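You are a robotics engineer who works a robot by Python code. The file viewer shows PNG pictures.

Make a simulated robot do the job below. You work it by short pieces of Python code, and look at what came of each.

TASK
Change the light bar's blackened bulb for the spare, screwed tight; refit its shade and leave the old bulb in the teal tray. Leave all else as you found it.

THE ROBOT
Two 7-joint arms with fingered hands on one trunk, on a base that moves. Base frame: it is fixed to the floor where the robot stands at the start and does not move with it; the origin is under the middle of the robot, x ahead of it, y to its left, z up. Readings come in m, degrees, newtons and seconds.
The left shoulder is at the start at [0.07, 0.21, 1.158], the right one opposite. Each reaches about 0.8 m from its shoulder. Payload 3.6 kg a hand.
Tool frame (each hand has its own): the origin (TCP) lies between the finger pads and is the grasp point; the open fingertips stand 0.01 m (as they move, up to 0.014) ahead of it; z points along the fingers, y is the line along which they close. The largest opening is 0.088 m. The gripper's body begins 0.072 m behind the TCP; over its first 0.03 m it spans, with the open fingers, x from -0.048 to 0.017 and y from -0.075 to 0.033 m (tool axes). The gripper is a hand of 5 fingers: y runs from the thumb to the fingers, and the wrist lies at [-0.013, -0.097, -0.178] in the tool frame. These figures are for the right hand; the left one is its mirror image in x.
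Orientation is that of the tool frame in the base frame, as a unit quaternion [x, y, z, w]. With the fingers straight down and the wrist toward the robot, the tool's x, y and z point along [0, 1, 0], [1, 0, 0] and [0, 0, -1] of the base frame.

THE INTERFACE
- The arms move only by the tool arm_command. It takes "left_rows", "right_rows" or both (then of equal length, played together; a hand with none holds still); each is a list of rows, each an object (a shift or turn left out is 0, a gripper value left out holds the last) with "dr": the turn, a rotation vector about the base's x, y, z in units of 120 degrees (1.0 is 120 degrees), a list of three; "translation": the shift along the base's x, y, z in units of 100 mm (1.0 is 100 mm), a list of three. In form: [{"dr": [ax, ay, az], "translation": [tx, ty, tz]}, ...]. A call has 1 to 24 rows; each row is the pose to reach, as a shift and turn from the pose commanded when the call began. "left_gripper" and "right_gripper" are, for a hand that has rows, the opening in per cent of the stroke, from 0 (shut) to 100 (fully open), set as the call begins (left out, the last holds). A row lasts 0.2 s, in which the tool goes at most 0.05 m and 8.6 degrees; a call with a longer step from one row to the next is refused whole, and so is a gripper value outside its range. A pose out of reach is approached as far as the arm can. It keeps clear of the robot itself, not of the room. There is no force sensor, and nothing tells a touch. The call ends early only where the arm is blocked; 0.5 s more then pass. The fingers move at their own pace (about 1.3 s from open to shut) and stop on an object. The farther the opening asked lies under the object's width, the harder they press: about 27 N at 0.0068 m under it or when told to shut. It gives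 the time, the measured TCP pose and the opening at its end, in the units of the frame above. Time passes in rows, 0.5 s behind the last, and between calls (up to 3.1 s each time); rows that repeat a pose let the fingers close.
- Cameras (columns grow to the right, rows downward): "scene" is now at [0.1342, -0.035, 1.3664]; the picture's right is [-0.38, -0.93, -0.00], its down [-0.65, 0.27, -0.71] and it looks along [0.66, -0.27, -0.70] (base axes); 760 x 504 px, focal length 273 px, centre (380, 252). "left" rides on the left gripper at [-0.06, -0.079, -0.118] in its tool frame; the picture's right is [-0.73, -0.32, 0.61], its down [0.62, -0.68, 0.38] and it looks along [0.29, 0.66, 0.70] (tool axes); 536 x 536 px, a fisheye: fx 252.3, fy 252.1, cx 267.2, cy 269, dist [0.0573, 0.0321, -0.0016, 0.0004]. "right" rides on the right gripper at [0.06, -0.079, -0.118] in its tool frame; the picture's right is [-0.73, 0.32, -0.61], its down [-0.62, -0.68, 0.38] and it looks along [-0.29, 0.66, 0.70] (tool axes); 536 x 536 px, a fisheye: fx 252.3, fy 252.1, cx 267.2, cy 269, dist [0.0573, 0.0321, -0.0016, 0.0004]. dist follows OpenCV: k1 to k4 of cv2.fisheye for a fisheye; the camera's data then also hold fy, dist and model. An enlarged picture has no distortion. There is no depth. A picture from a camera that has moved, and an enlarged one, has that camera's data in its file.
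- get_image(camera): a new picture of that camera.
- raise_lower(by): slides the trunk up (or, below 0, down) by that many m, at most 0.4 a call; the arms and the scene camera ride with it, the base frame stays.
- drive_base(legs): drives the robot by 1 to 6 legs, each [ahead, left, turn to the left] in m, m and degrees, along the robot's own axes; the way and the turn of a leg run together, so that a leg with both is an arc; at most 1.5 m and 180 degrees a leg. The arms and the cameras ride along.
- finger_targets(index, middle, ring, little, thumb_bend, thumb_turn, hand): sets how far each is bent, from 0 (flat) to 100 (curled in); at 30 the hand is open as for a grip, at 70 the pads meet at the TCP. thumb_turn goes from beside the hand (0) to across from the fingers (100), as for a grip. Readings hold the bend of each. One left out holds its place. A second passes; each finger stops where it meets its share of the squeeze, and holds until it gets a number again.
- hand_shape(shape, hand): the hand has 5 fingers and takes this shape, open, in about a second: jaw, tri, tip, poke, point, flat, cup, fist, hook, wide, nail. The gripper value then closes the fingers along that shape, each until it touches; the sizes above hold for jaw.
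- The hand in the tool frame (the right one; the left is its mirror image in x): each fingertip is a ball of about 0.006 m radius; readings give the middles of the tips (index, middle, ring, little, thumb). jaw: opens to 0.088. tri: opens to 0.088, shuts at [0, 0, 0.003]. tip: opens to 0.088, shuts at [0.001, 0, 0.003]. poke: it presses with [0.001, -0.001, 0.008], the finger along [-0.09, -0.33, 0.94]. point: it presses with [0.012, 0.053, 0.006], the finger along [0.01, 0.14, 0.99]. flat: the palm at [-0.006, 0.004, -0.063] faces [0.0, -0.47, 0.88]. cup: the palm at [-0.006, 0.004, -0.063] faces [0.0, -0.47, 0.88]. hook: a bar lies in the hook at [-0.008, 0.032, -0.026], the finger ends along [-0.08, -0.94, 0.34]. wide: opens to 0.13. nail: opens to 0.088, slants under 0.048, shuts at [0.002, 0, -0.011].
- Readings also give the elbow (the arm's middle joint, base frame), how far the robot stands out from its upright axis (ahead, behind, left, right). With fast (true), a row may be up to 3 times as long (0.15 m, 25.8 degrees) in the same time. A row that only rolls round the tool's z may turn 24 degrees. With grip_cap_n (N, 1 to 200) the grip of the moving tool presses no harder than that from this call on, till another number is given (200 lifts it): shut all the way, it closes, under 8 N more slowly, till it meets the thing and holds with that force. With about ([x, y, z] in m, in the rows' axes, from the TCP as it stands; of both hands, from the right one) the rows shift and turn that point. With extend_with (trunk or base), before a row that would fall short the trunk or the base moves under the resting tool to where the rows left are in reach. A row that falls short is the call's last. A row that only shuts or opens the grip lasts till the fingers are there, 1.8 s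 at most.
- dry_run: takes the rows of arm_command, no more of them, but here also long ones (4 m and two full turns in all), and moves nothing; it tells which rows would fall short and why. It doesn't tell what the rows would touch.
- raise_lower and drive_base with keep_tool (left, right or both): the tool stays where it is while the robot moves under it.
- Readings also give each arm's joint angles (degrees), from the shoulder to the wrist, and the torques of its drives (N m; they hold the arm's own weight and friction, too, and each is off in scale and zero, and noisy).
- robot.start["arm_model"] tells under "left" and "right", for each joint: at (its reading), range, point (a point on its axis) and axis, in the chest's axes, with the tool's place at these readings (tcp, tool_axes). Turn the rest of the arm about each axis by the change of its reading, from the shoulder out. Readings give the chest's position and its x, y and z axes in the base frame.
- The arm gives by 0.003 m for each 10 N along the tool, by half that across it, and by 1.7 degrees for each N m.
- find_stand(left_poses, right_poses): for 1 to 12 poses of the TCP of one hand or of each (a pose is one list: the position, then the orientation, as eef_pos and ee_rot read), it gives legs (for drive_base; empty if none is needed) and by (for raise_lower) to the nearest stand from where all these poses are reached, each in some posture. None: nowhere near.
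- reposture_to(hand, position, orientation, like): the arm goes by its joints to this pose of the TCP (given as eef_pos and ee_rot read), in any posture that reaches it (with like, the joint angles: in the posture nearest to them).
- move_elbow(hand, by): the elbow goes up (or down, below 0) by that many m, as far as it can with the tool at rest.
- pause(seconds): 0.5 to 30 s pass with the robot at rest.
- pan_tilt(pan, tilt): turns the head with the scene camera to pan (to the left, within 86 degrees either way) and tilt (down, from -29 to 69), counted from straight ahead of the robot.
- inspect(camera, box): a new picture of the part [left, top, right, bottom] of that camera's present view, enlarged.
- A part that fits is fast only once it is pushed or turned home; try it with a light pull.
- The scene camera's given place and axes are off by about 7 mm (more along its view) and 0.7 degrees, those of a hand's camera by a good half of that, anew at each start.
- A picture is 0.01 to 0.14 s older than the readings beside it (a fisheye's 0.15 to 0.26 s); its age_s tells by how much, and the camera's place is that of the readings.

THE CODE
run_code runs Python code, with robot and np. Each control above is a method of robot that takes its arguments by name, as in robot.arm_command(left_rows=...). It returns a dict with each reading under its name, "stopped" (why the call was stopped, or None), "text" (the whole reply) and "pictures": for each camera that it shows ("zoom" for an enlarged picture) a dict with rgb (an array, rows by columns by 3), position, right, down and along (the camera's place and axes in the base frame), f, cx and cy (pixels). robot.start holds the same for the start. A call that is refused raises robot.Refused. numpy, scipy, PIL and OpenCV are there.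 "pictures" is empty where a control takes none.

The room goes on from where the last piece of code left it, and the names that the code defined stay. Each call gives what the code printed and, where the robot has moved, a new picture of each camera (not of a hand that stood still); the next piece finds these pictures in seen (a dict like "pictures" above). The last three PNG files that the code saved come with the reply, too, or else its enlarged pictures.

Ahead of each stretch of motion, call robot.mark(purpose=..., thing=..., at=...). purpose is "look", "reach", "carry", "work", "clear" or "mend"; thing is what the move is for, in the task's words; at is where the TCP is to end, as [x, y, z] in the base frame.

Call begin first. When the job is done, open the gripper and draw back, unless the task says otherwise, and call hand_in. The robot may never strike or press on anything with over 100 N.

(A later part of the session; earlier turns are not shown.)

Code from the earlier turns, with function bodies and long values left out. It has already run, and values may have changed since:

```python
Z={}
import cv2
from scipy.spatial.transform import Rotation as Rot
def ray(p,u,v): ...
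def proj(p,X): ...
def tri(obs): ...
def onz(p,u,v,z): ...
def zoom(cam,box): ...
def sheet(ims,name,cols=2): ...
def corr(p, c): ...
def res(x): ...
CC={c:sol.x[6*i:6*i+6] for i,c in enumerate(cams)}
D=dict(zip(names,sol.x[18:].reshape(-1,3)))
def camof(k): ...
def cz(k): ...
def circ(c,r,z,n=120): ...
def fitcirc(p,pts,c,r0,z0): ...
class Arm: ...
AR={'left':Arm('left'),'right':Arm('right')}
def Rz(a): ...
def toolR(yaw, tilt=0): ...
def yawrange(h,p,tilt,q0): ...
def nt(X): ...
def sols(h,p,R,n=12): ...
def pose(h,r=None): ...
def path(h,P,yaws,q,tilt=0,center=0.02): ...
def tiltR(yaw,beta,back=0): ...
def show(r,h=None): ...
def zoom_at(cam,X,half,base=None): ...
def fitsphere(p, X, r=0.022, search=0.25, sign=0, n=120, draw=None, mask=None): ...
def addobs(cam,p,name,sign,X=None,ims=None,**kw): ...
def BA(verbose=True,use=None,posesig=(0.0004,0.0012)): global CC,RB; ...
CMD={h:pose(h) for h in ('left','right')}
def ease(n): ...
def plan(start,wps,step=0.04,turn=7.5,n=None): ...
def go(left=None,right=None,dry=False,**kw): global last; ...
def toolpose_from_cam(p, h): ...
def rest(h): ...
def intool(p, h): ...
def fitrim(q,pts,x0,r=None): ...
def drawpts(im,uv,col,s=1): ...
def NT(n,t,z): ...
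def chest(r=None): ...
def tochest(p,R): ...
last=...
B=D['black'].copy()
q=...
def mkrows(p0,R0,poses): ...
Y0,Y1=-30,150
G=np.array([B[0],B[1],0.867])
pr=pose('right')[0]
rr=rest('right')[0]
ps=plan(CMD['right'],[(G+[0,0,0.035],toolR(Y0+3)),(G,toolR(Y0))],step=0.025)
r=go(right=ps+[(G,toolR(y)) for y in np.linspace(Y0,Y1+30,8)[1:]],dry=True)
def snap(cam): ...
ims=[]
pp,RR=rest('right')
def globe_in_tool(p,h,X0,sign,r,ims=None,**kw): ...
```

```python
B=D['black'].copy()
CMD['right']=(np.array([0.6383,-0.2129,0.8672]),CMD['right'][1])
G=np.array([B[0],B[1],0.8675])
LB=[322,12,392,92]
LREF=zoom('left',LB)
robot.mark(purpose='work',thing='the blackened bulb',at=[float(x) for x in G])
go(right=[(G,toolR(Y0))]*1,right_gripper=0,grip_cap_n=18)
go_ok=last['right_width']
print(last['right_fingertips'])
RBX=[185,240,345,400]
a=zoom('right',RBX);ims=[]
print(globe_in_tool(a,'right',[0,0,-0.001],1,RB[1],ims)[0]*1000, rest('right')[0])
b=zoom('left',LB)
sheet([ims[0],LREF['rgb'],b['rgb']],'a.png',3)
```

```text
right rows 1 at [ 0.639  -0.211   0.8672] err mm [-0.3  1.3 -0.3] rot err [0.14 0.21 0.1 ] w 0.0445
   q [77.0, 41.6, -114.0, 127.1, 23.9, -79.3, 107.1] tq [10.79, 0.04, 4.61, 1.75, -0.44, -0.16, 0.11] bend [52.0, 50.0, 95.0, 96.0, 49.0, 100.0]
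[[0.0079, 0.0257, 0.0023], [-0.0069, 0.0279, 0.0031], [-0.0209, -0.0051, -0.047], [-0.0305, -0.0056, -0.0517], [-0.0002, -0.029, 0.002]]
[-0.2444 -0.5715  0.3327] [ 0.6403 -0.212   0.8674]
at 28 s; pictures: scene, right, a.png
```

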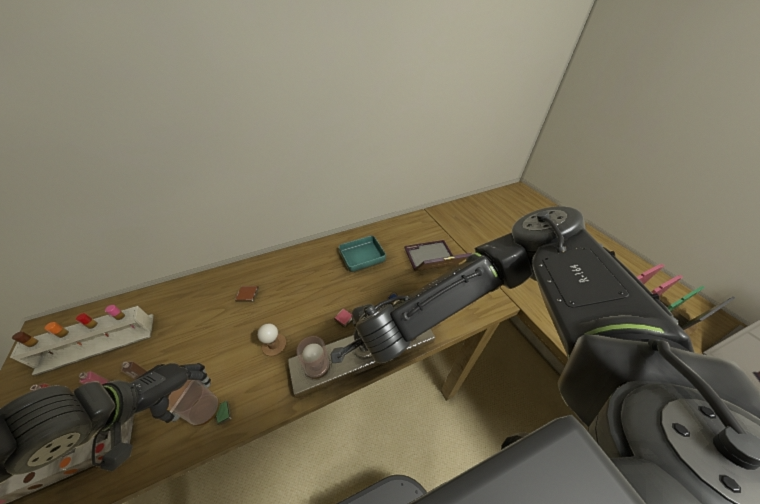

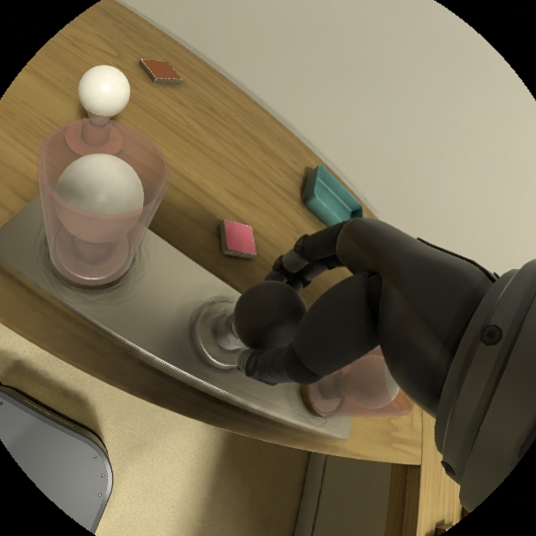

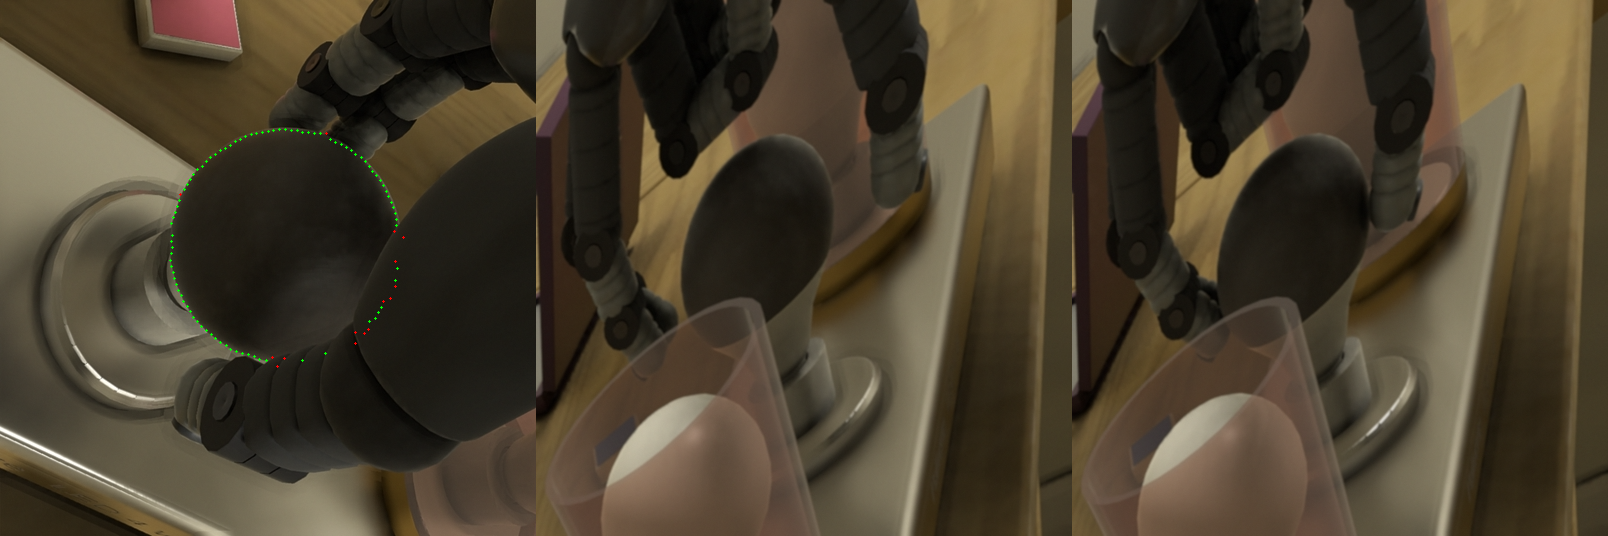

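```python
def turn(y0,y1,p0,p1,rate=10):
    n=max(2,int(np.ceil(abs(y1-y0)/rate))+2 if abs(y1-y0)/rate>4.7 else int(np.ceil(abs(y1-y0)/rate/0.7)));n=min(n,24)
    return [(p0+(p1-p0)*s,toolR(y0+(y1-y0)*s)) for s in ease(n)]
def look(save='a.png',sign=1,r=None):
    a=zoom('right',RBX);ims=[]
    g=globe_in_tool(a,'right',[0,0,-0.001],sign,RB[1] if sign>0 else RB[0],ims)[0];pp,RR=rest('right')
    print('globe in tool',(g*1000).round(2),'tcp',pp,'globe',pp+RR@g)
    b=zoom('left',LB)
    sheet([ims[0],LREF['rgb'],b['rgb']],save,3)
    return a,b
go(right=turn(Y0,10,G,G+[0,0,0.0003],rate=9))
A1=look()
```

```text
right rows 7 at [ 0.6399 -0.2099  0.8664] err mm [ 0.6  2.4 -1.4] rot err [0.16 0.01 0.23] w 0.0319
   q [87.2, 49.8, -124.5, 124.9, 24.6, -42.0, 72.8] tq [11.5, 1.8, 4.8, -0.6, -0.55, -0.52, -0.14] bend [55.0, 54.0, 100.0, 100.0, 58.0, 100.0]
globe in tool [-1.44 -1.33 -1.36] tcp [ 0.64   -0.2114  0.8673] globe [ 0.6389 -0.2131  0.8687]
at 30 s; pictures: scene, right, a.png
```

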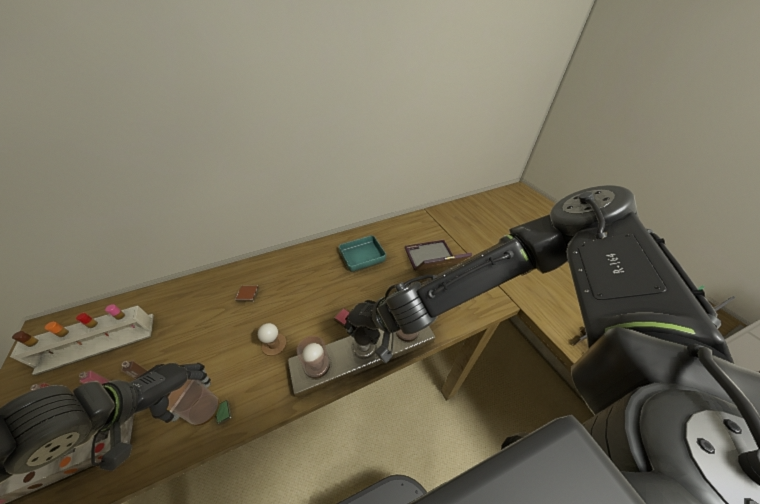

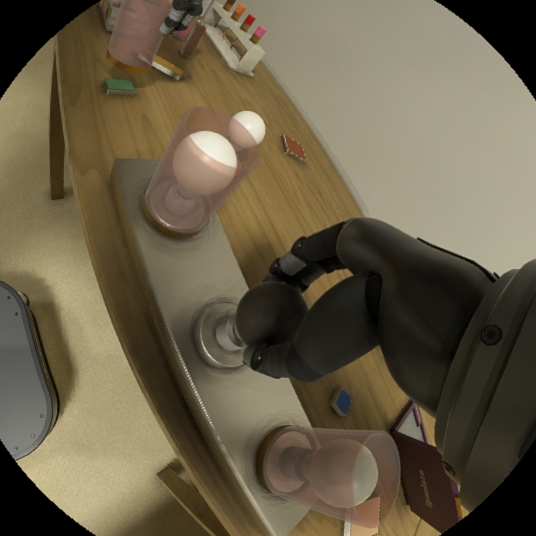

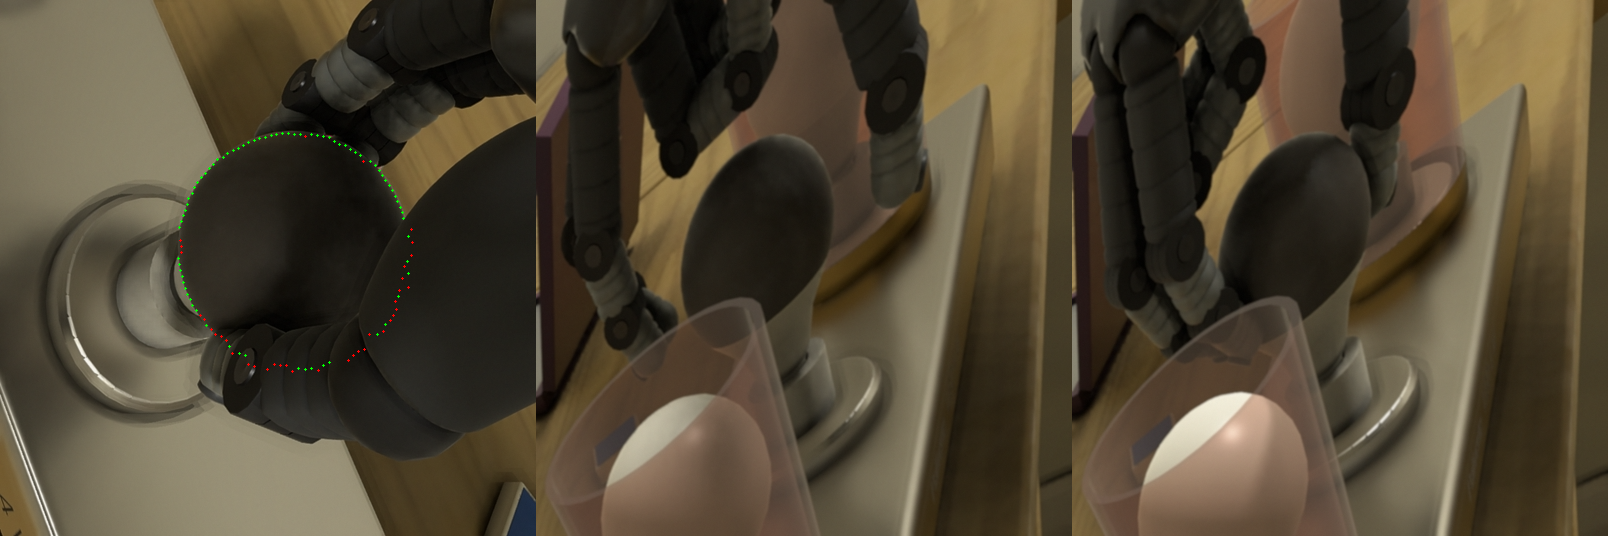

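```python
print(last['right_fingertips'],last['right_bend'])
print(last['text'])
a=zoom('right',[215,250,325,390])
im=np.clip((a['rgb']/255.)**0.55*255,0,255).astype(np.uint8)
b=zoom('left',[315,5,385,75]);im2=np.clip((b['rgb']/255.)**0.6*255,0,255).astype(np.uint8)
c=zoom('scene',[330,305,410,375]);im3=np.clip((c['rgb']/255.)**0.6*255,0,255).astype(np.uint8)
sheet([im,im2,im3],'a.png',2)
```

```text
[[0.008, 0.0221, 0.0024], [-0.0076, 0.024, 0.003], [-0.0211, -0.0042, -0.0556], [-0.0306, -0.0043, -0.0586], [-0.0012, -0.0238, 0.0014]] [55.0, 54.0, 100.0, 100.0, 58.0, 100.0]
clock: 29.8
left_eef_pos: [0.7871, 0.1054, 0.8755]
left_ee_rot: [0.985, 0.174, -0.001, 0.001]
left_width: 0.0505
left_shape: tri
left_bend: [46.0, 47.0, 100.0, 100.0, 48.0, 100.0]
left_fingertips: [[-0.0088, 0.0319, 0.004], [0.0077, 0.0308, 0.0045], [0.0213, -0.0039, -0.055], [0.0311, -0.0045, -0.0588], [0.0005, -0.031, 0.0033]]
left_joint angles: [89.0, 72.1, -123.2, 120.6, 58.1, -25.1, 18.3]
left_joint torques: [11.9, -0.59, 3.57, 0.41, 0.01, 0.35, -0.01]
left_elbow: [0.6894, 0.4401, 1.2014]
right_eef_pos: [0.6399, -0.2099, 0.8664]
right_ee_rot: [0.641, 0.767, 0.001, -0.001]
right_width: 0.0319
right_shape: tri
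right_bend: [55.0, 54.0, 100.0, 100.0, 58.0, 100.0]
right_fingertips: [[0.008, 0.0221, 0.0024], [-0.0076, 0.024, 0.003], [-0.0211, -0.0042, -0.0556], [-0.0306, -0.0043, -0.0586], [-0.0012, -0.0238, 0.0014]]
right_joint angles: [87.2, 49.8, -124.5, 124.9, 24.6, -42.0, 72.8]
right_joint torques: [11.5, 1.8, 4.8, -0.6, -0.55, -0.52, -0.14]
right_elbow: [0.3837, -0.4371, 1.1943]
right joints allow a turn about the tool's z of: [100.0, -30.0]
trunk travel left (down, up): [-0.758, 0.182]
robot x, y, heading: [0.306, 0.0736, -25.1]
stands out: [0.472, 0.267, 0.568, 0.501]
chest position: [0.3115, 0.0736, 1.2212]
chest axes: [[0.905, -0.4254, -0.0019], [0.4254, 0.905, -0.0011], [0.0022, 0.0002, 1.0]]
head pan, tilt: [-22.2, 44.3]
at 30 s; pictures: a.png
```

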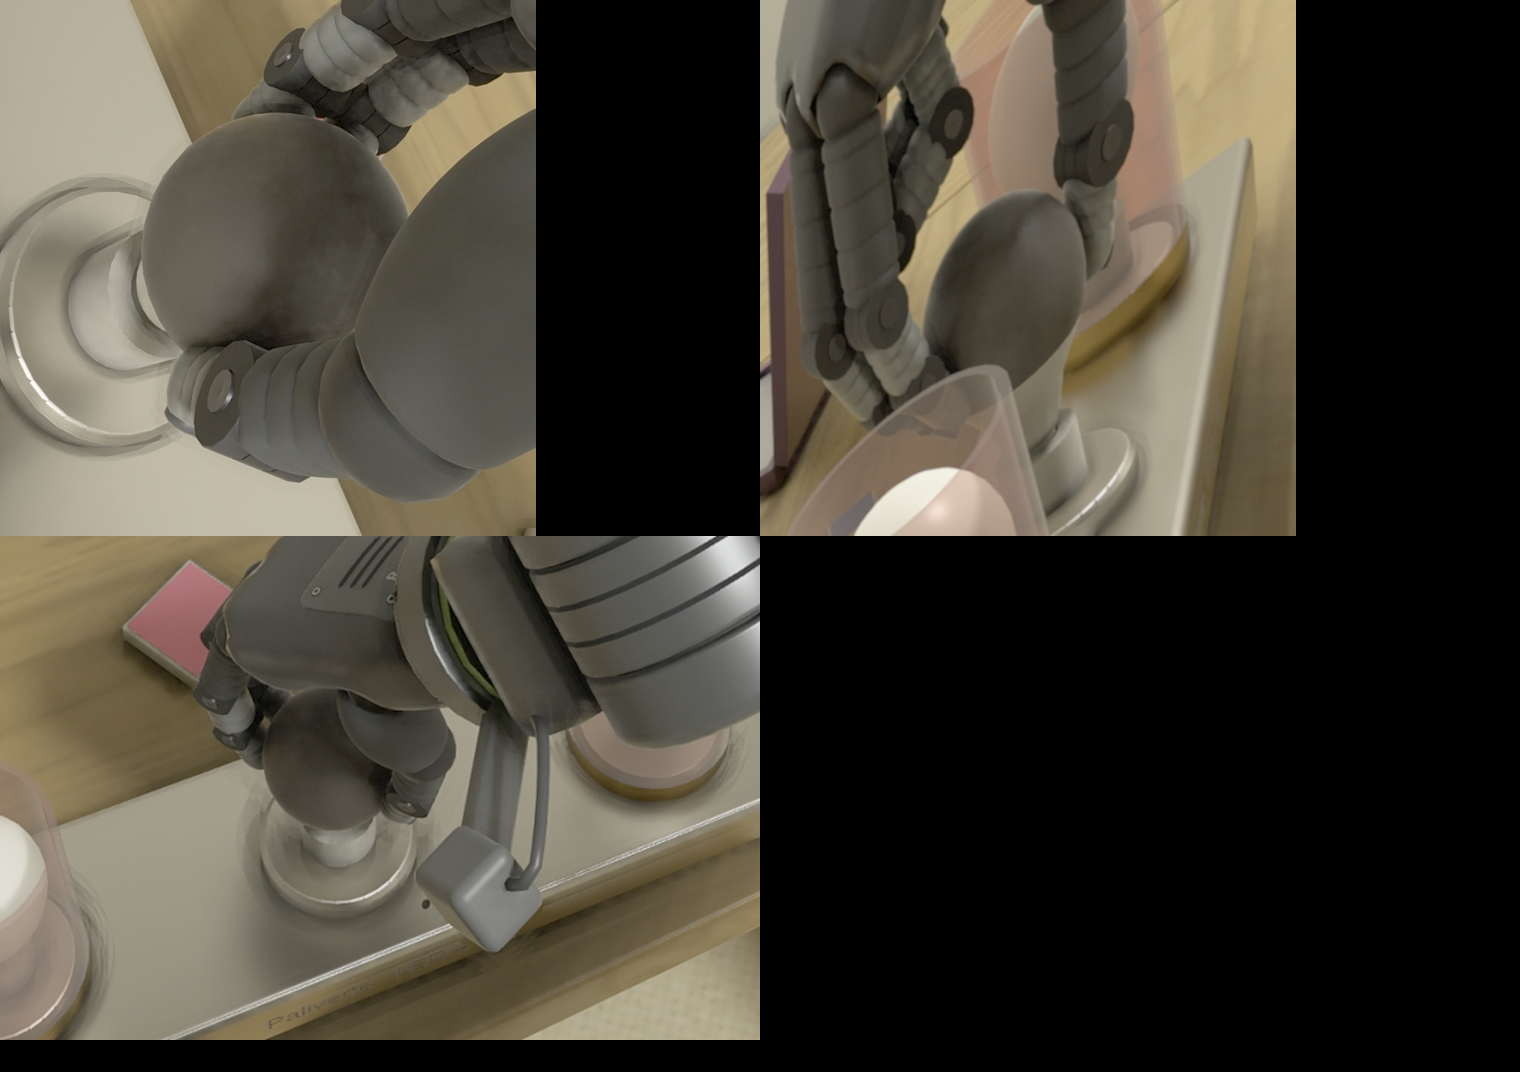

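```python
go(right=turn(10,150,G,G),dry=True)
def simpath(q,poses,center=0.0,pr=3):
    out=[]
    for i,(p,R) in enumerate(poses):
        P,RR=tochest(p,R);q2,ok=AR['right'].ik(P,RR,q,center=center,margin=0.5)
        if pr and i%pr==0: print(round(np.degrees(np.arctan2(R[1,1],R[0,1]))),ok,np.degrees(q2).round(0),'dq',np.degrees(np.abs(q2-q).max()).round(0),'elbow z',AR['right'].fk(q2)[3][3][2].round(3))
        q=q2
    return q
q=np.radians(last['right_joint angles'])
simpath(q,[(G,toolR(y)) for y in range(10,151,10)],pr=1)
print('tilted 12')
simpath(q,[(G,toolR(y,12)) for y in range(10,181,10)],pr=1)
```

```text
every row is in reach
10 True [  87.   50. -125.  124.   25.  -41.   73.] dq 1.0 elbow z -0.026
20 True [  92.   49. -129.  122.   29.  -32.   63.] dq 10.0 elbow z -0.011
30 True [  97.   47. -136.  119.   35.  -21.   52.] dq 10.0 elbow z 0.009
40 True [ 104.   41. -145.  116.   41.   -9.   44.] dq 12.0 elbow z 0.037
50 True [ 103.   41. -143.  112.  101.   -9.  -24.] dq 68.0 elbow z 0.031
60 True [  93.   47. -128.  109.  112.  -23.  -47.] dq 24.0 elbow z -0.005
70 True [  88.   47. -122.  105.  118.  -33.  -62.] dq 15.0 elbow z -0.02
80 True [  86.   45. -118.  101.  122.  -41.  -74.] dq 12.0 elbow z -0.029
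90 True [  85.   43. -115.   97.  125.  -49.  -84.] dq 10.0 elbow z -0.034
100 True [  84.   40. -114.   93.  126.  -56.  -92.] dq 8.0 elbow z -0.038
110 True [  83.   37. -113.   90.  126.  -63. -100.] dq 8.0 elbow z -0.04
120 True [  83.   34. -113.   87.  126.  -69. -107.] dq 7.0 elbow z -0.041
130 True [  83.   31. -113.   85.  125.  -74. -114.] dq 7.0 elbow z -0.042
140 True [  84.   28. -114.   83.  123.  -79. -121.] dq 7.0 elbow z -0.042
150 True [  87.   24. -119.   82.  125.  -80. -129.] dq 8.0 elbow z -0.029
tilted 12
10 True [  96.   41. -130.  119.   48.  -42.   64.] dq 23.0 elbow z 0.007
20 True [  99.   40. -133.  118.   53.  -35.   52.] dq 12.0 elbow z 0.018
30 True [ 102.   38. -138.  116.   60.  -28.   39.] dq 13.0 elbow z 0.034
40 True [ 107.   33. -144.  114.   71.  -19.   23.] dq 16.0 elbow z 0.054
50 True [ 108.   31. -146.  112.   91.  -16.   -4.] dq 27.0 elbow z 0.061
60 True [ 104.   34. -141.  109.  104.  -22.  -28.] dq 24.0 elbow z 0.044
70 True [ 100.   36. -135.  107.  110.  -30.  -44.] dq 16.0 elbow z 0.028
80 True [  98.   36. -131.  105.  113.  -36.  -58.] dq 13.0 elbow z 0.017
90 True [  96.   36. -128.  102.  116.  -42.  -69.] dq 11.0 elbow z 0.009
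100 True [  94.   35. -126.  100.  117.  -47.  -79.] dq 10.0 elbow z 0.003
110 True [  93.   34. -125.   98.  118.  -52.  -88.] dq 9.0 elbow z -0.0
120 True [  93.   32. -124.   97.  118.  -57.  -97.] dq 9.0 elbow z -0.003
130 True [  92.   30. -123.   95.  118.  -61. -105.] dq 8.0 elbow z -0.004
140 True [  92.   29. -123.   95.  117.  -65. -113.] dq 8.0 elbow z -0.005
150 True [  92.   27. -123.   94.  115.  -68. -120.] dq 7.0 elbow z -0.005
160 True [  92.   26. -123.   94.  113.  -71. -127.] dq 7.0 elbow z -0.004
170 True [  92.   24. -123.   94.  111.  -74. -134.] dq 7.0 elbow z -0.002
180 True [  93.   23. -124.   95.  108.  -75. -141.] dq 7.0 elbow z -0.0
at 30 s; pictures: scene
```

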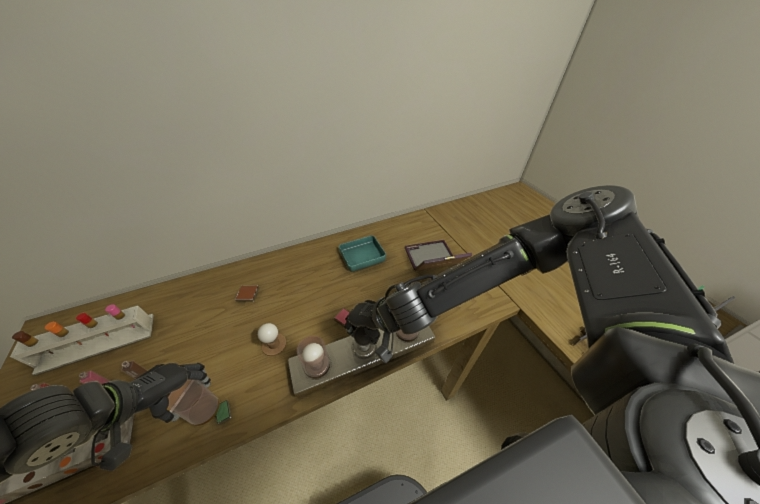

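```python
print(np.degrees(simpath(np.radians([77.0,41.6,-114.0,127.1,23.9,-79.3,107.1]),[(G,toolR(y)) for y in range(-30,11,4)],pr=0)).round(0))
def setelbow(q,p,R,z):
    A=AR['right'];P,RR=tochest(p,R)
    for i in range(200):
        _,_,J,Pj=A.fk(q);n=np.linalg.svd(J)[2][-1]
        dz=(A.fk(q+n*1e-3)[3][3][2]-Pj[3][2])/1e-3;e=z-Pj[3][2]
        if abs(e)<1e-3:break
        q,ok=A.ik(P,RR,q+n*np.clip(e/dz,-0.05,0.05),center=0,margin=0.5)
    return q
def cyc(q,y0,y1,tilt,ys,n=3):
    A=AR['right'];seq=[np.arange(ys,y1+1,5)]+[np.arange(y1,y0-1,-5),np.arange(y0,y1+1,5)]*n;out=[]
    for s in seq:
        mx=0;m6=99;okk=True
        for y in s:
            P,RR=tochest(G,toolR(y,tilt));q2,ok=A.ik(P,RR,q,center=0,margin=0.5);okk&=ok
            if y!=s[0]: mx=max(mx,np.degrees(np.abs(q2-q).max())/5)
            m6=min(m6,abs(np.degrees(q2[5])));q=q2
        out.append((round(float(mx),1),round(m6),round(float(A.fk(q)[3][3][2]),2),bool(okk)))
    return out
qn=np.radians(last['right_joint angles'])
for tilt in (0,12,20):
    q=simpath(qn,[(G,toolR(10,t)) for t in np.linspace(0,tilt,4)],pr=0)
    q=setelbow(q,G,toolR(10,tilt),-0.12)
    for y0,y1 in ((-30,150),(-20,140),(-15,120),(-30,180)):
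        print(tilt,y0,y1,cyc(q,y0,y1,tilt,10,2))
```

```text
[  87.   50. -125.  124.   25.  -41.   73.]
0 -30 150 [(1.9, 37, -0.03, True), (7.6, 6, -0.09, True), (8.3, 6, -0.03, True), (7.6, 6, -0.09, True), (8.3, 6, -0.03, True)]
0 -20 140 [(1.9, 37, -0.05, True), (3.8, 16, -0.1, True), (4.1, 13, -0.04, True), (5.5, 10, -0.1, True), (5.1, 10, -0.04, True)]
0 -15 120 [(1.9, 37, -0.09, True), (2.0, 36, -0.14, True), (2.0, 35, -0.08, True), (2.2, 33, -0.13, True), (2.2, 32, -0.07, True)]
0 -30 180 [(1.9, 37, 0.01, True), (7.6, 6, -0.09, True), (8.3, 6, 0.01, True), (7.6, 6, -0.09, True), (8.3, 6, 0.01, True)]
12 -30 150 [(1.4, 56, -0.06, True), (1.5, 46, -0.1, True), (1.5, 45, -0.05, True), (1.6, 44, -0.09, True), (1.6, 43, -0.05, True)]
12 -20 140 [(1.4, 56, -0.07, True), (1.5, 50, -0.11, True), (1.5, 49, -0.07, True), (1.5, 48, -0.1, True), (1.5, 48, -0.06, True)]
12 -15 120 [(1.4, 56, -0.1, True), (1.4, 55, -0.13, True), (1.4, 55, -0.09, True), (1.4, 54, -0.13, True), (1.4, 54, -0.09, True)]
12 -30 180 [(1.4, 56, -0.02, True), (1.9, 33, -0.06, True), (1.9, 32, -0.02, True), (2.0, 30, -0.05, True), (2.0, 28, -0.01, True)]
20 -30 150 [(1.1, 66, -0.07, True), (1.2, 61, -0.11, True), (1.2, 60, -0.06, True), (1.2, 59, -0.1, True), (1.2, 59, -0.06, True)]
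20 -20 140 [(1.1, 66, -0.08, True), (1.2, 64, -0.12, True), (1.2, 63, -0.08, True), (1.2, 63, -0.12, True), (1.2, 63, -0.08, True)]
20 -15 120 [(1.1, 66, -0.1, True), (1.2, 66, -0.13, True), (1.2, 66, -0.09, True), (1.2, 65, -0.12, True), (1.2, 65, -0.09, True)]
20 -30 180 [(1.1, 66, -0.04, True), (1.2, 55, -0.08, True), (1.2, 55, -0.04, True), (1.3, 54, -0.08, True), (1.3, 54, -0.04, True)]
at 30 s; pictures: none, as the robot has not moved
```

```python
last=robot.move_elbow(hand='right',by=-0.09);show(last,'right')
q=np.radians(last['right_joint angles'])
ps=turn(10,130,G+[0,0,0.0003],G+[0,0,0.0012],rate=10)
simpath(q,ps,pr=2)
if last['stopped'] is None:
    go(right=ps)
    A2=look()
    print(last['right_fingertips'])
```

```text
stopped None clock 31.1 base [0.3061, 0.0735, -25.1] chest [0.3116, 0.0739, 1.2225]
right [0.6396, -0.2119, 0.8676] [0.643, 0.766, 0.0, -0.001] w 0.0314 bend [55.0, 54.0, 100.0, 100.0, 55.0, 100.0]
   q [53.3, 55.2, -85.3, 124.6, 32.0, -52.6, 46.6] tq [10.01, 4.57, 5.37, 1.26, -0.69, -0.17, -0.03] elbow [0.326, -0.4311, 1.1043]
12 True [ 54.  56. -86. 124.  34. -50.  43.] dq 4.0 elbow z -0.111
30 True [ 62.  57. -92. 119.  53. -39.  17.] dq 16.0 elbow z -0.091
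50 True [ 69.  55. -99. 112.  82. -36. -22.] dq 20.0 elbow z -0.074
70 True [ 70.  51. -97. 105. 103. -45. -55.] dq 15.0 elbow z -0.076
90 True [ 70.  46. -95.  97. 111. -59. -77.] dq 10.0 elbow z -0.081
110 True [ 71.  40. -95.  90. 114. -72. -94.] dq 8.0 elbow z -0.083
128 True [  74.   34.  -98.   85.  115.  -80. -108.] dq 6.0 elbow z -0.078
right rows 14 at [ 0.6393 -0.2121  0.8671] err mm [ 0.   0.2 -1.6] rot err [ 0.29 -0.14 -0.23] w 0.0314
   q [79.7, 32.6, -107.0, 85.5, 120.1, -77.0, -111.3] tq [15.68, -1.33, 6.29, -0.12, 0.71, 0.5, -0.09] bend [55.0, 55.0, 100.0, 100.0, 55.0, 100.0]
globe in tool [-1.06 -0.7  -0.81] tcp [ 0.6398 -0.212   0.8674] globe [ 0.641  -0.2119  0.8683]
[[0.0071, 0.0223, 0.0025], [-0.0077, 0.0227, 0.003], [-0.0211, -0.0042, -0.0556], [-0.0306, -0.0043, -0.0586], [0.0009, -0.024, 0.002]]
at 34 s; pictures: scene, right, a.png
```

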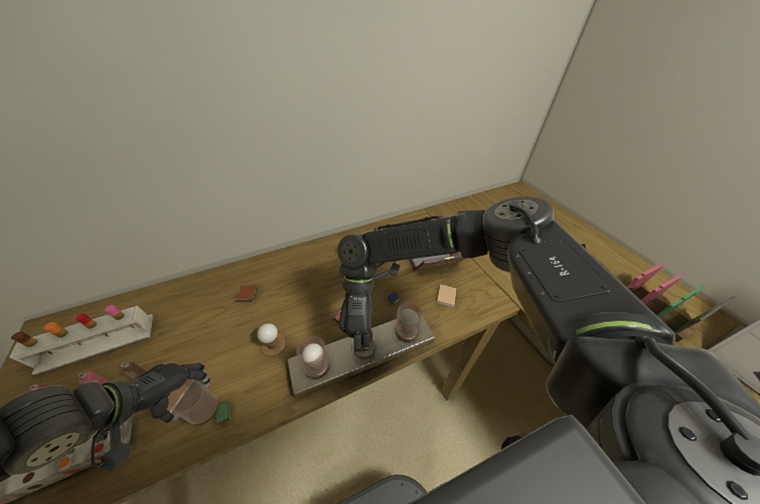

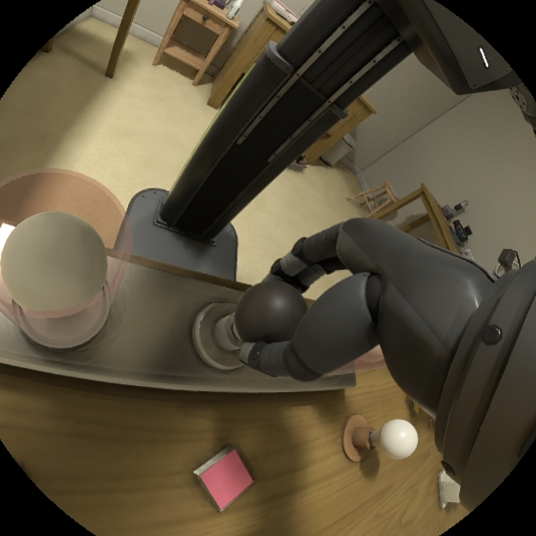

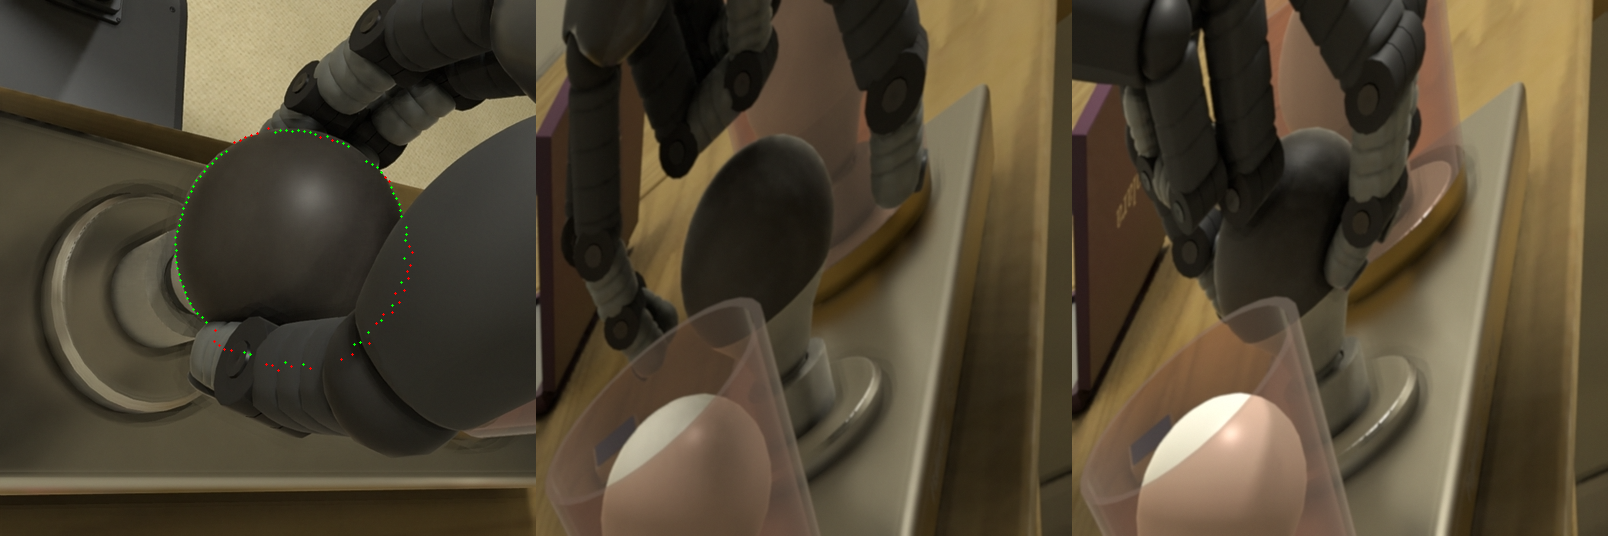

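```python
ims=[]
for nm,sg,hf in [('R',-1,62),('spare',-1,35)]:
    p=zoom_at('right',D[nm],hf);Z['r7_'+nm]=p
    addobs('right',p,nm,sg if nm=='spare' else 0,ims=ims,search=0.15)
BA()
a=zoom('left',[345,45,385,85]);ims.append(a['rgb'])
sheet(ims,'a.png',3)
def shift(a,b,box):
    x0,y0,x1,y1=box
    g=lambda p:cv2.cvtColor(p['rgb'],cv2.COLOR_RGB2GRAY).astype(np.float32)
    t=g(a)[y0:y1,x0:x1];m=cv2.matchTemplate(g(b),t,cv2.TM_CCOEFF_NORMED);_,v,_,l=cv2.minMaxLoc(m);return (l[0]-x0,l[1]-y0),round(v,2)
print('collar',shift(LREF,A2[1],(300,350,360,470)))
q=corr(LREF,CC['left']);print('px per mm of rise',proj(q,B+[0,0,0.001])-proj(q,B))
sheet([cv2.resize(x['rgb'][100:440,130:370],None,fx=3,fy=3,interpolation=cv2.INTER_CUBIC) for x in (LREF,A2[1])],'b.png')
```

```text
right R [297.4 289.5] pred [291.7 276.8] n 112 r 0.02218
right spare [234.9 236. ] pred [240.9 233.1] n 99 r 0.02224
cost 33.03528067683974 radii [0.0224 0.0222]
scene [ 1.9844 -0.8155 -9.2357 -6.941   6.0177 -6.2549] [1.9094 2.3874 1.9574 3.1965 2.9403 1.8618]
right [-4.5579 -0.7264  2.1494 -1.3269 -0.7523 -2.4422] [1.4337 0.962  1.627  1.7798 1.6102 1.2691]
left [-1.1849  0.0999 -1.4478 -7.2354 -4.8788  0.0675] [1.451  0.9986 1.6241 1.6752 2.0455 1.2758]
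L [ 0.6882 -0.1078  0.8681] [0.4396 0.4625 2.2519]
R [ 0.5915 -0.3164  0.868 ] [0.4315 0.4071 2.2517]
black [ 0.6398 -0.2121  0.8681] [0.4005 0.4074 2.2497]
spare [ 0.8236 -0.0719  0.8383] [0.5075 0.5946 2.2793]
collar ((-1, 0), 0.93)
px per mm of rise [[-0.958  -3.8398]]
at 34 s; pictures: a.png, b.png
```

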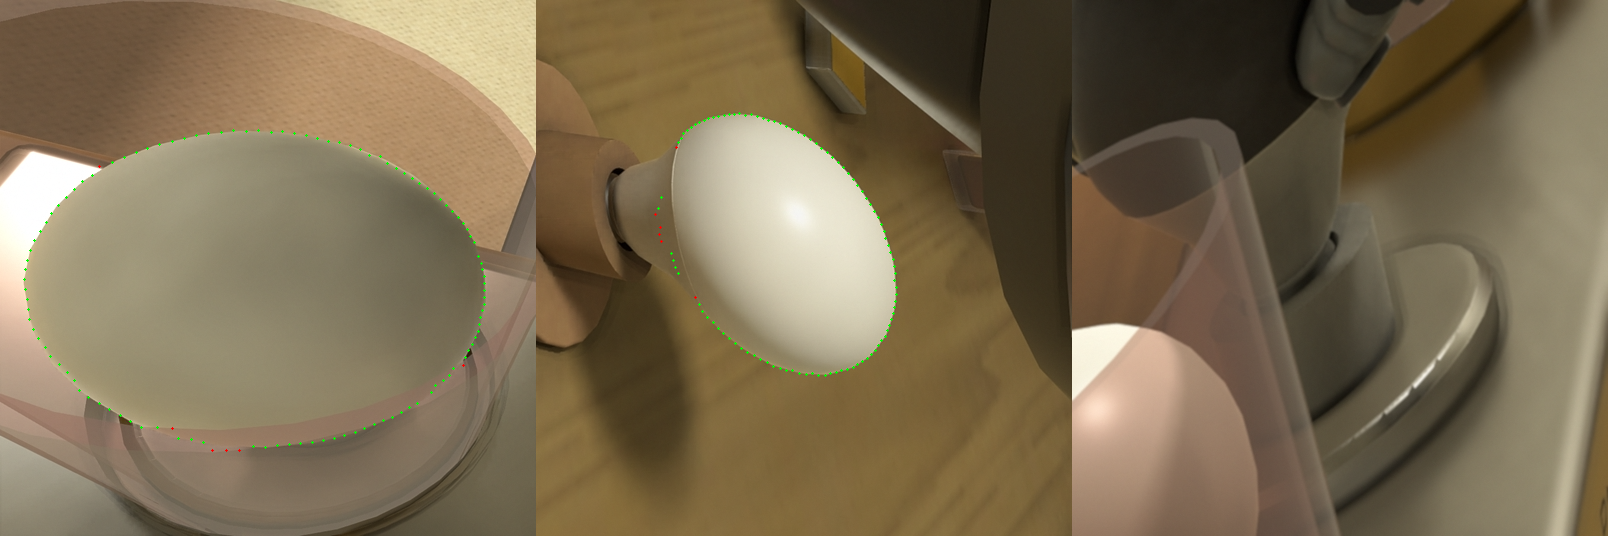

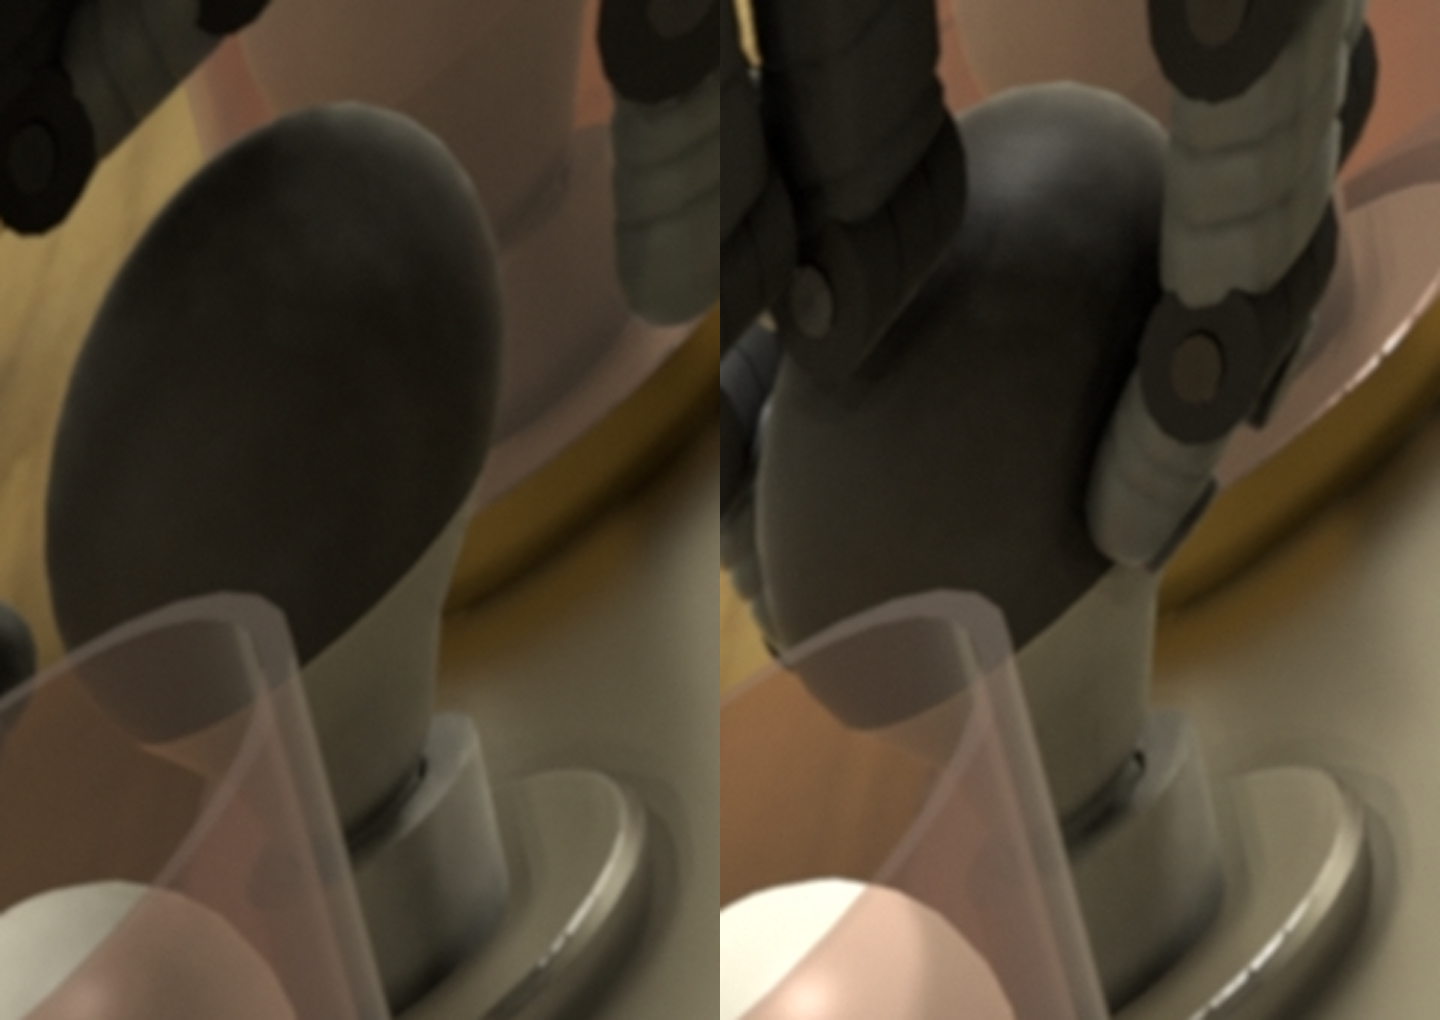

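```python
B=D['black'].copy();G=np.array([B[0],B[1],0.868])
qn=np.radians(last['right_joint angles'])
def stroke(y0,y1,c0,c1,t0,t1,rate,hold=0,g=np.array([0,-0.0005,-0.001])):
    # turn about the globe's centre c; g is that centre in the tool frame
    n=int(np.ceil(abs(y1-y0)/rate))+2;n=min(n,24-hold)
    out=[]
    for s in np.r_[np.zeros(hold),ease(n)]:
        R=toolR(y0+(y1-y0)*s,t0+(t1-t0)*min(1,s*2.5));out.append((c0+(c1-c0)*s-R@g,R))
    return out
for tilt in (15,20):
  for y0,y1 in ((-40,185),(-50,190),(-60,200)):
    q=simpath(qn,stroke(130,y0,G,G,0,tilt,8),pr=0)
    print(tilt,y0,y1,np.degrees(q).round(0),cyc(q,y0,y1,tilt,y0,2))
```

```text
15 -40 185 [  79.   40. -109.  119.   47.  -77.  105.] [(1.6, 38, -0.01, True), (1.7, 37, -0.05, True), (1.7, 35, -0.01, True), (1.7, 34, -0.04, True), (1.8, 33, -0.01, True)]
15 -50 190 [  79.   39. -109.  119.   48.  -80.  115.] [(1.7, 36, -0.01, True), (1.7, 35, -0.05, True), (1.7, 33, -0.0, True), (1.8, 32, -0.04, True), (1.8, 31, -0.0, True)]
15 -60 200 [  84.   35. -114.  118.   53.  -80.  127.] [(2.0, 27, 0.01, True), (2.1, 25, -0.03, True), (2.1, 24, 0.01, True), (2.3, 21, -0.02, True), (2.4, 19, 0.01, True)]
20 -40 185 [  83.   39. -112.  116.   55.  -72.  102.] [(1.4, 43, -0.01, True), (1.4, 42, -0.03, True), (1.4, 42, -0.0, True), (1.4, 41, -0.03, True), (1.4, 40, 0.0, True)]
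20 -50 190 [  82.   39. -111.  116.   55.  -75.  112.] [(1.4, 43, -0.0, True), (1.4, 42, -0.04, True), (1.4, 42, -0.0, True), (1.4, 41, -0.03, True), (1.4, 40, 0.0, True)]
20 -60 200 [  82.   38. -110.  116.   57.  -79.  121.] [(1.4, 43, -0.0, True), (1.4, 42, -0.04, True), (1.4, 41, 0.0, True), (1.4, 41, -0.04, True), (1.4, 40, 0.0, True)]
at 34 s; pictures: none, as the robot has not moved
```

```python
TL=20;YA,YB=-48,192
G1=np.array([B[0],B[1],0.8694])
# what was commanded read about 0.5 mm lower than meant
back=stroke(130,YA,G+[0,0,0.0008],G1,0,TL,16,hold=2)
fw=stroke(YA,YB,G1,G1+[0,0,0.002],TL,TL,30)
r=go(right=back[2::2]+[back[-1]]+fw,dry=True)
if 'every row' in r['text']:
    go(right=back,right_gripper=75,fast=True)
    A3=look()
```

```text
every row is in reach
right rows 16 at [ 0.6413 -0.2111  0.8688] err mm [1.4 1.1 0.5] rot err [-0.04 -0.29 -0.05] w 0.0674
   q [88.2, 36.9, -117.8, 117.0, 57.0, -71.0, 113.4] tq [12.06, -0.43, 4.9, 0.68, -0.26, -0.11, 0.03] bend [40.0, 40.0, 95.0, 96.0, 39.0, 99.0]
globe in tool [-1.49 -0.94 -0.01] tcp [ 0.6407 -0.2125  0.8681] globe [ 0.639  -0.2128  0.8685]
at 38 s; pictures: scene, right, a.png
```

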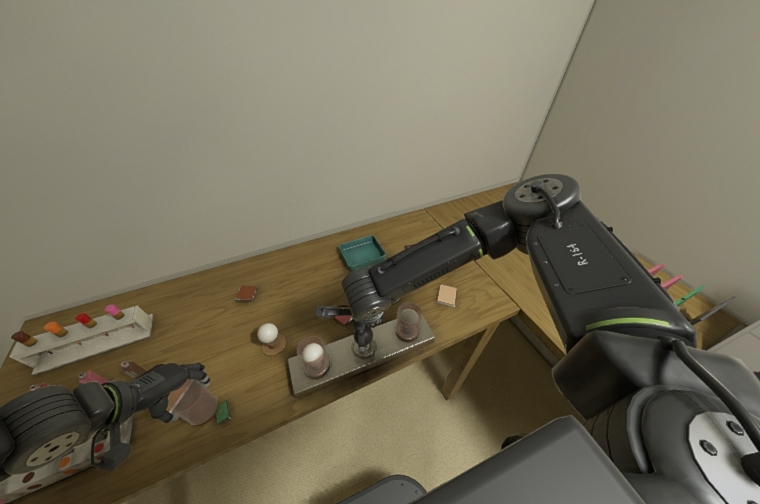

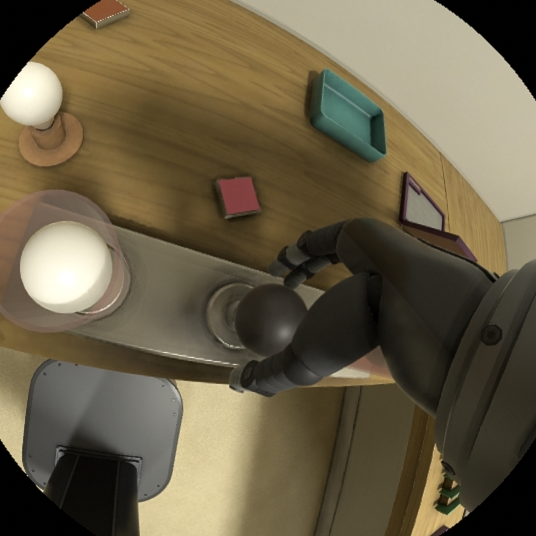

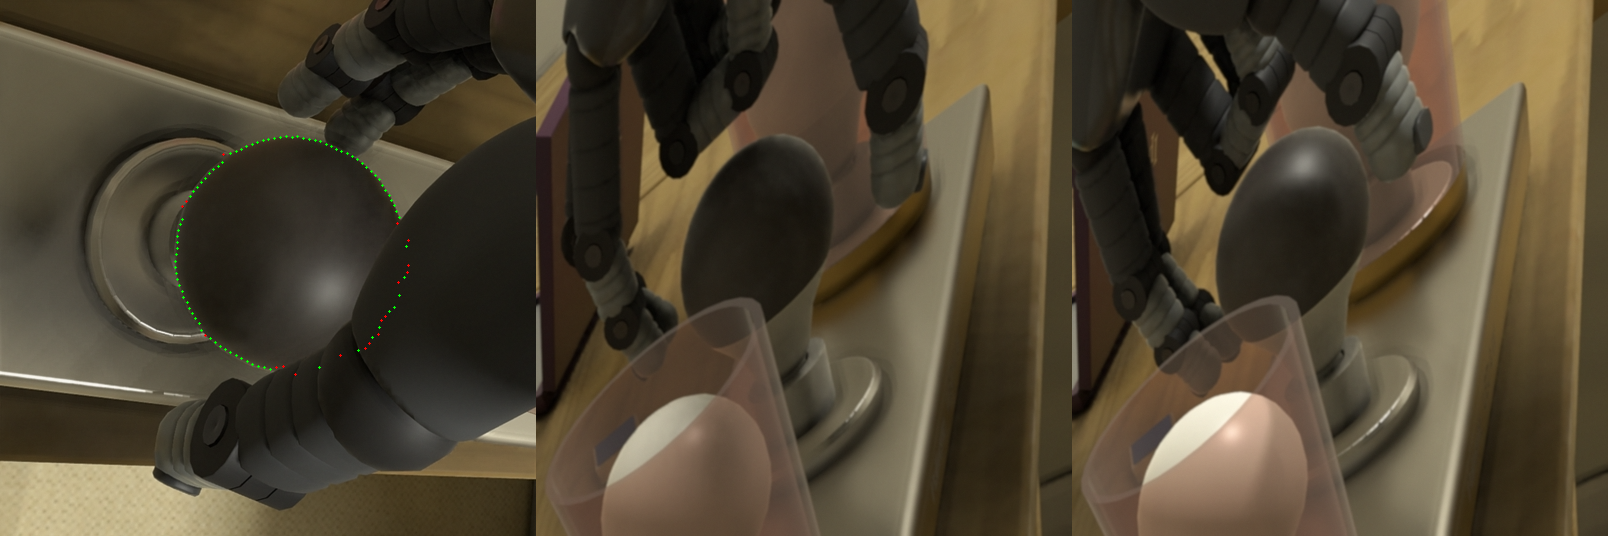

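```python
for nm,sg,hf in [('L',-1,58)]:
    p=zoom_at('right',D[nm],hf);addobs('right',p,nm,sg,search=0.15)
Z['r8_tray']=zoom('right',[295,60,405,170])
BA()
B=D['black'].copy();G1=np.array([B[0],B[1],B[2]+0.0013])
CMD['right']=(CMD['right'][0]+[0.0007,0.0005,-0.0003],CMD['right'][1])
go(right=[CMD['right']],right_gripper=0,grip_cap_n=12)
G2=G1+[0,0,0.0019+0.0012]
go(right=stroke(YA,YB,G1,G2,TL,TL,11,hold=1),fast=True)
A4=look();print(last['right_fingertips'])
```

```text
right L [330.3 273.2] pred [319.3 271.2] n 120 r 0.02225
cost 35.25225054529033 radii [0.0224 0.0222]
scene [ 1.9729 -0.3168 -8.699  -7.2527  6.3219 -6.1214] [1.9154 2.2055 1.5897 3.162  2.9267 1.856 ]
right [-5.1527 -0.4775  2.3002 -1.7902 -0.6499 -2.3403] [0.9806 0.68   1.232  1.7391 1.5765 1.2779]
left [-0.5769  0.3752 -0.9337 -7.1069 -4.6812  0.3066] [1.1263 0.8172 1.1489 1.7011 1.9986 1.2923]
L [ 0.688  -0.1079  0.8672] [0.4499 0.3955 1.5506]
R [ 0.5912 -0.3165  0.8671] [0.4519 0.3578 1.5591]
black [ 0.6396 -0.2121  0.8673] [0.4169 0.3454 1.5558]
spare [ 0.8235 -0.072   0.8373] [0.5231 0.5407 1.6156]
right rows 1 at [ 0.6407 -0.2117  0.8683] err mm [0.1 0.  0.3] rot err [ 0.05 -0.15  0.11] w 0.035
   q [88.1, 36.8, -117.8, 117.0, 56.9, -71.0, 113.3] tq [13.08, -0.45, 5.11, 0.92, -0.14, -0.04, 0.04] bend [55.0, 54.0, 99.0, 100.0, 53.0, 100.0]
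right rows 24 at [ 0.6389 -0.2134  0.8684] err mm [-0.6 -1.2 -2.1] rot err [ 0.31 -0.03 -0.16] w 0.0343
   q [94.0, 26.7, -123.6, 104.4, 96.9, -71.4, -144.0] tq [14.98, -1.45, 6.49, 0.44, 0.28, 0.08, -0.09] bend [55.0, 54.0, 100.0, 100.0, 54.0, 100.0]
globe in tool [-1.71 -0.73  0.75] tcp [ 0.6404 -0.2126  0.8698] globe [ 0.641  -0.2107  0.8694]
[[0.0078, 0.0216, 0.004], [-0.0066, 0.0232, 0.0035], [-0.0212, -0.003, -0.0546], [-0.0314, -0.0042, -0.0593], [-0.0004, -0.026, 0.0035]]
at 46 s; pictures: scene, right, a.png
```

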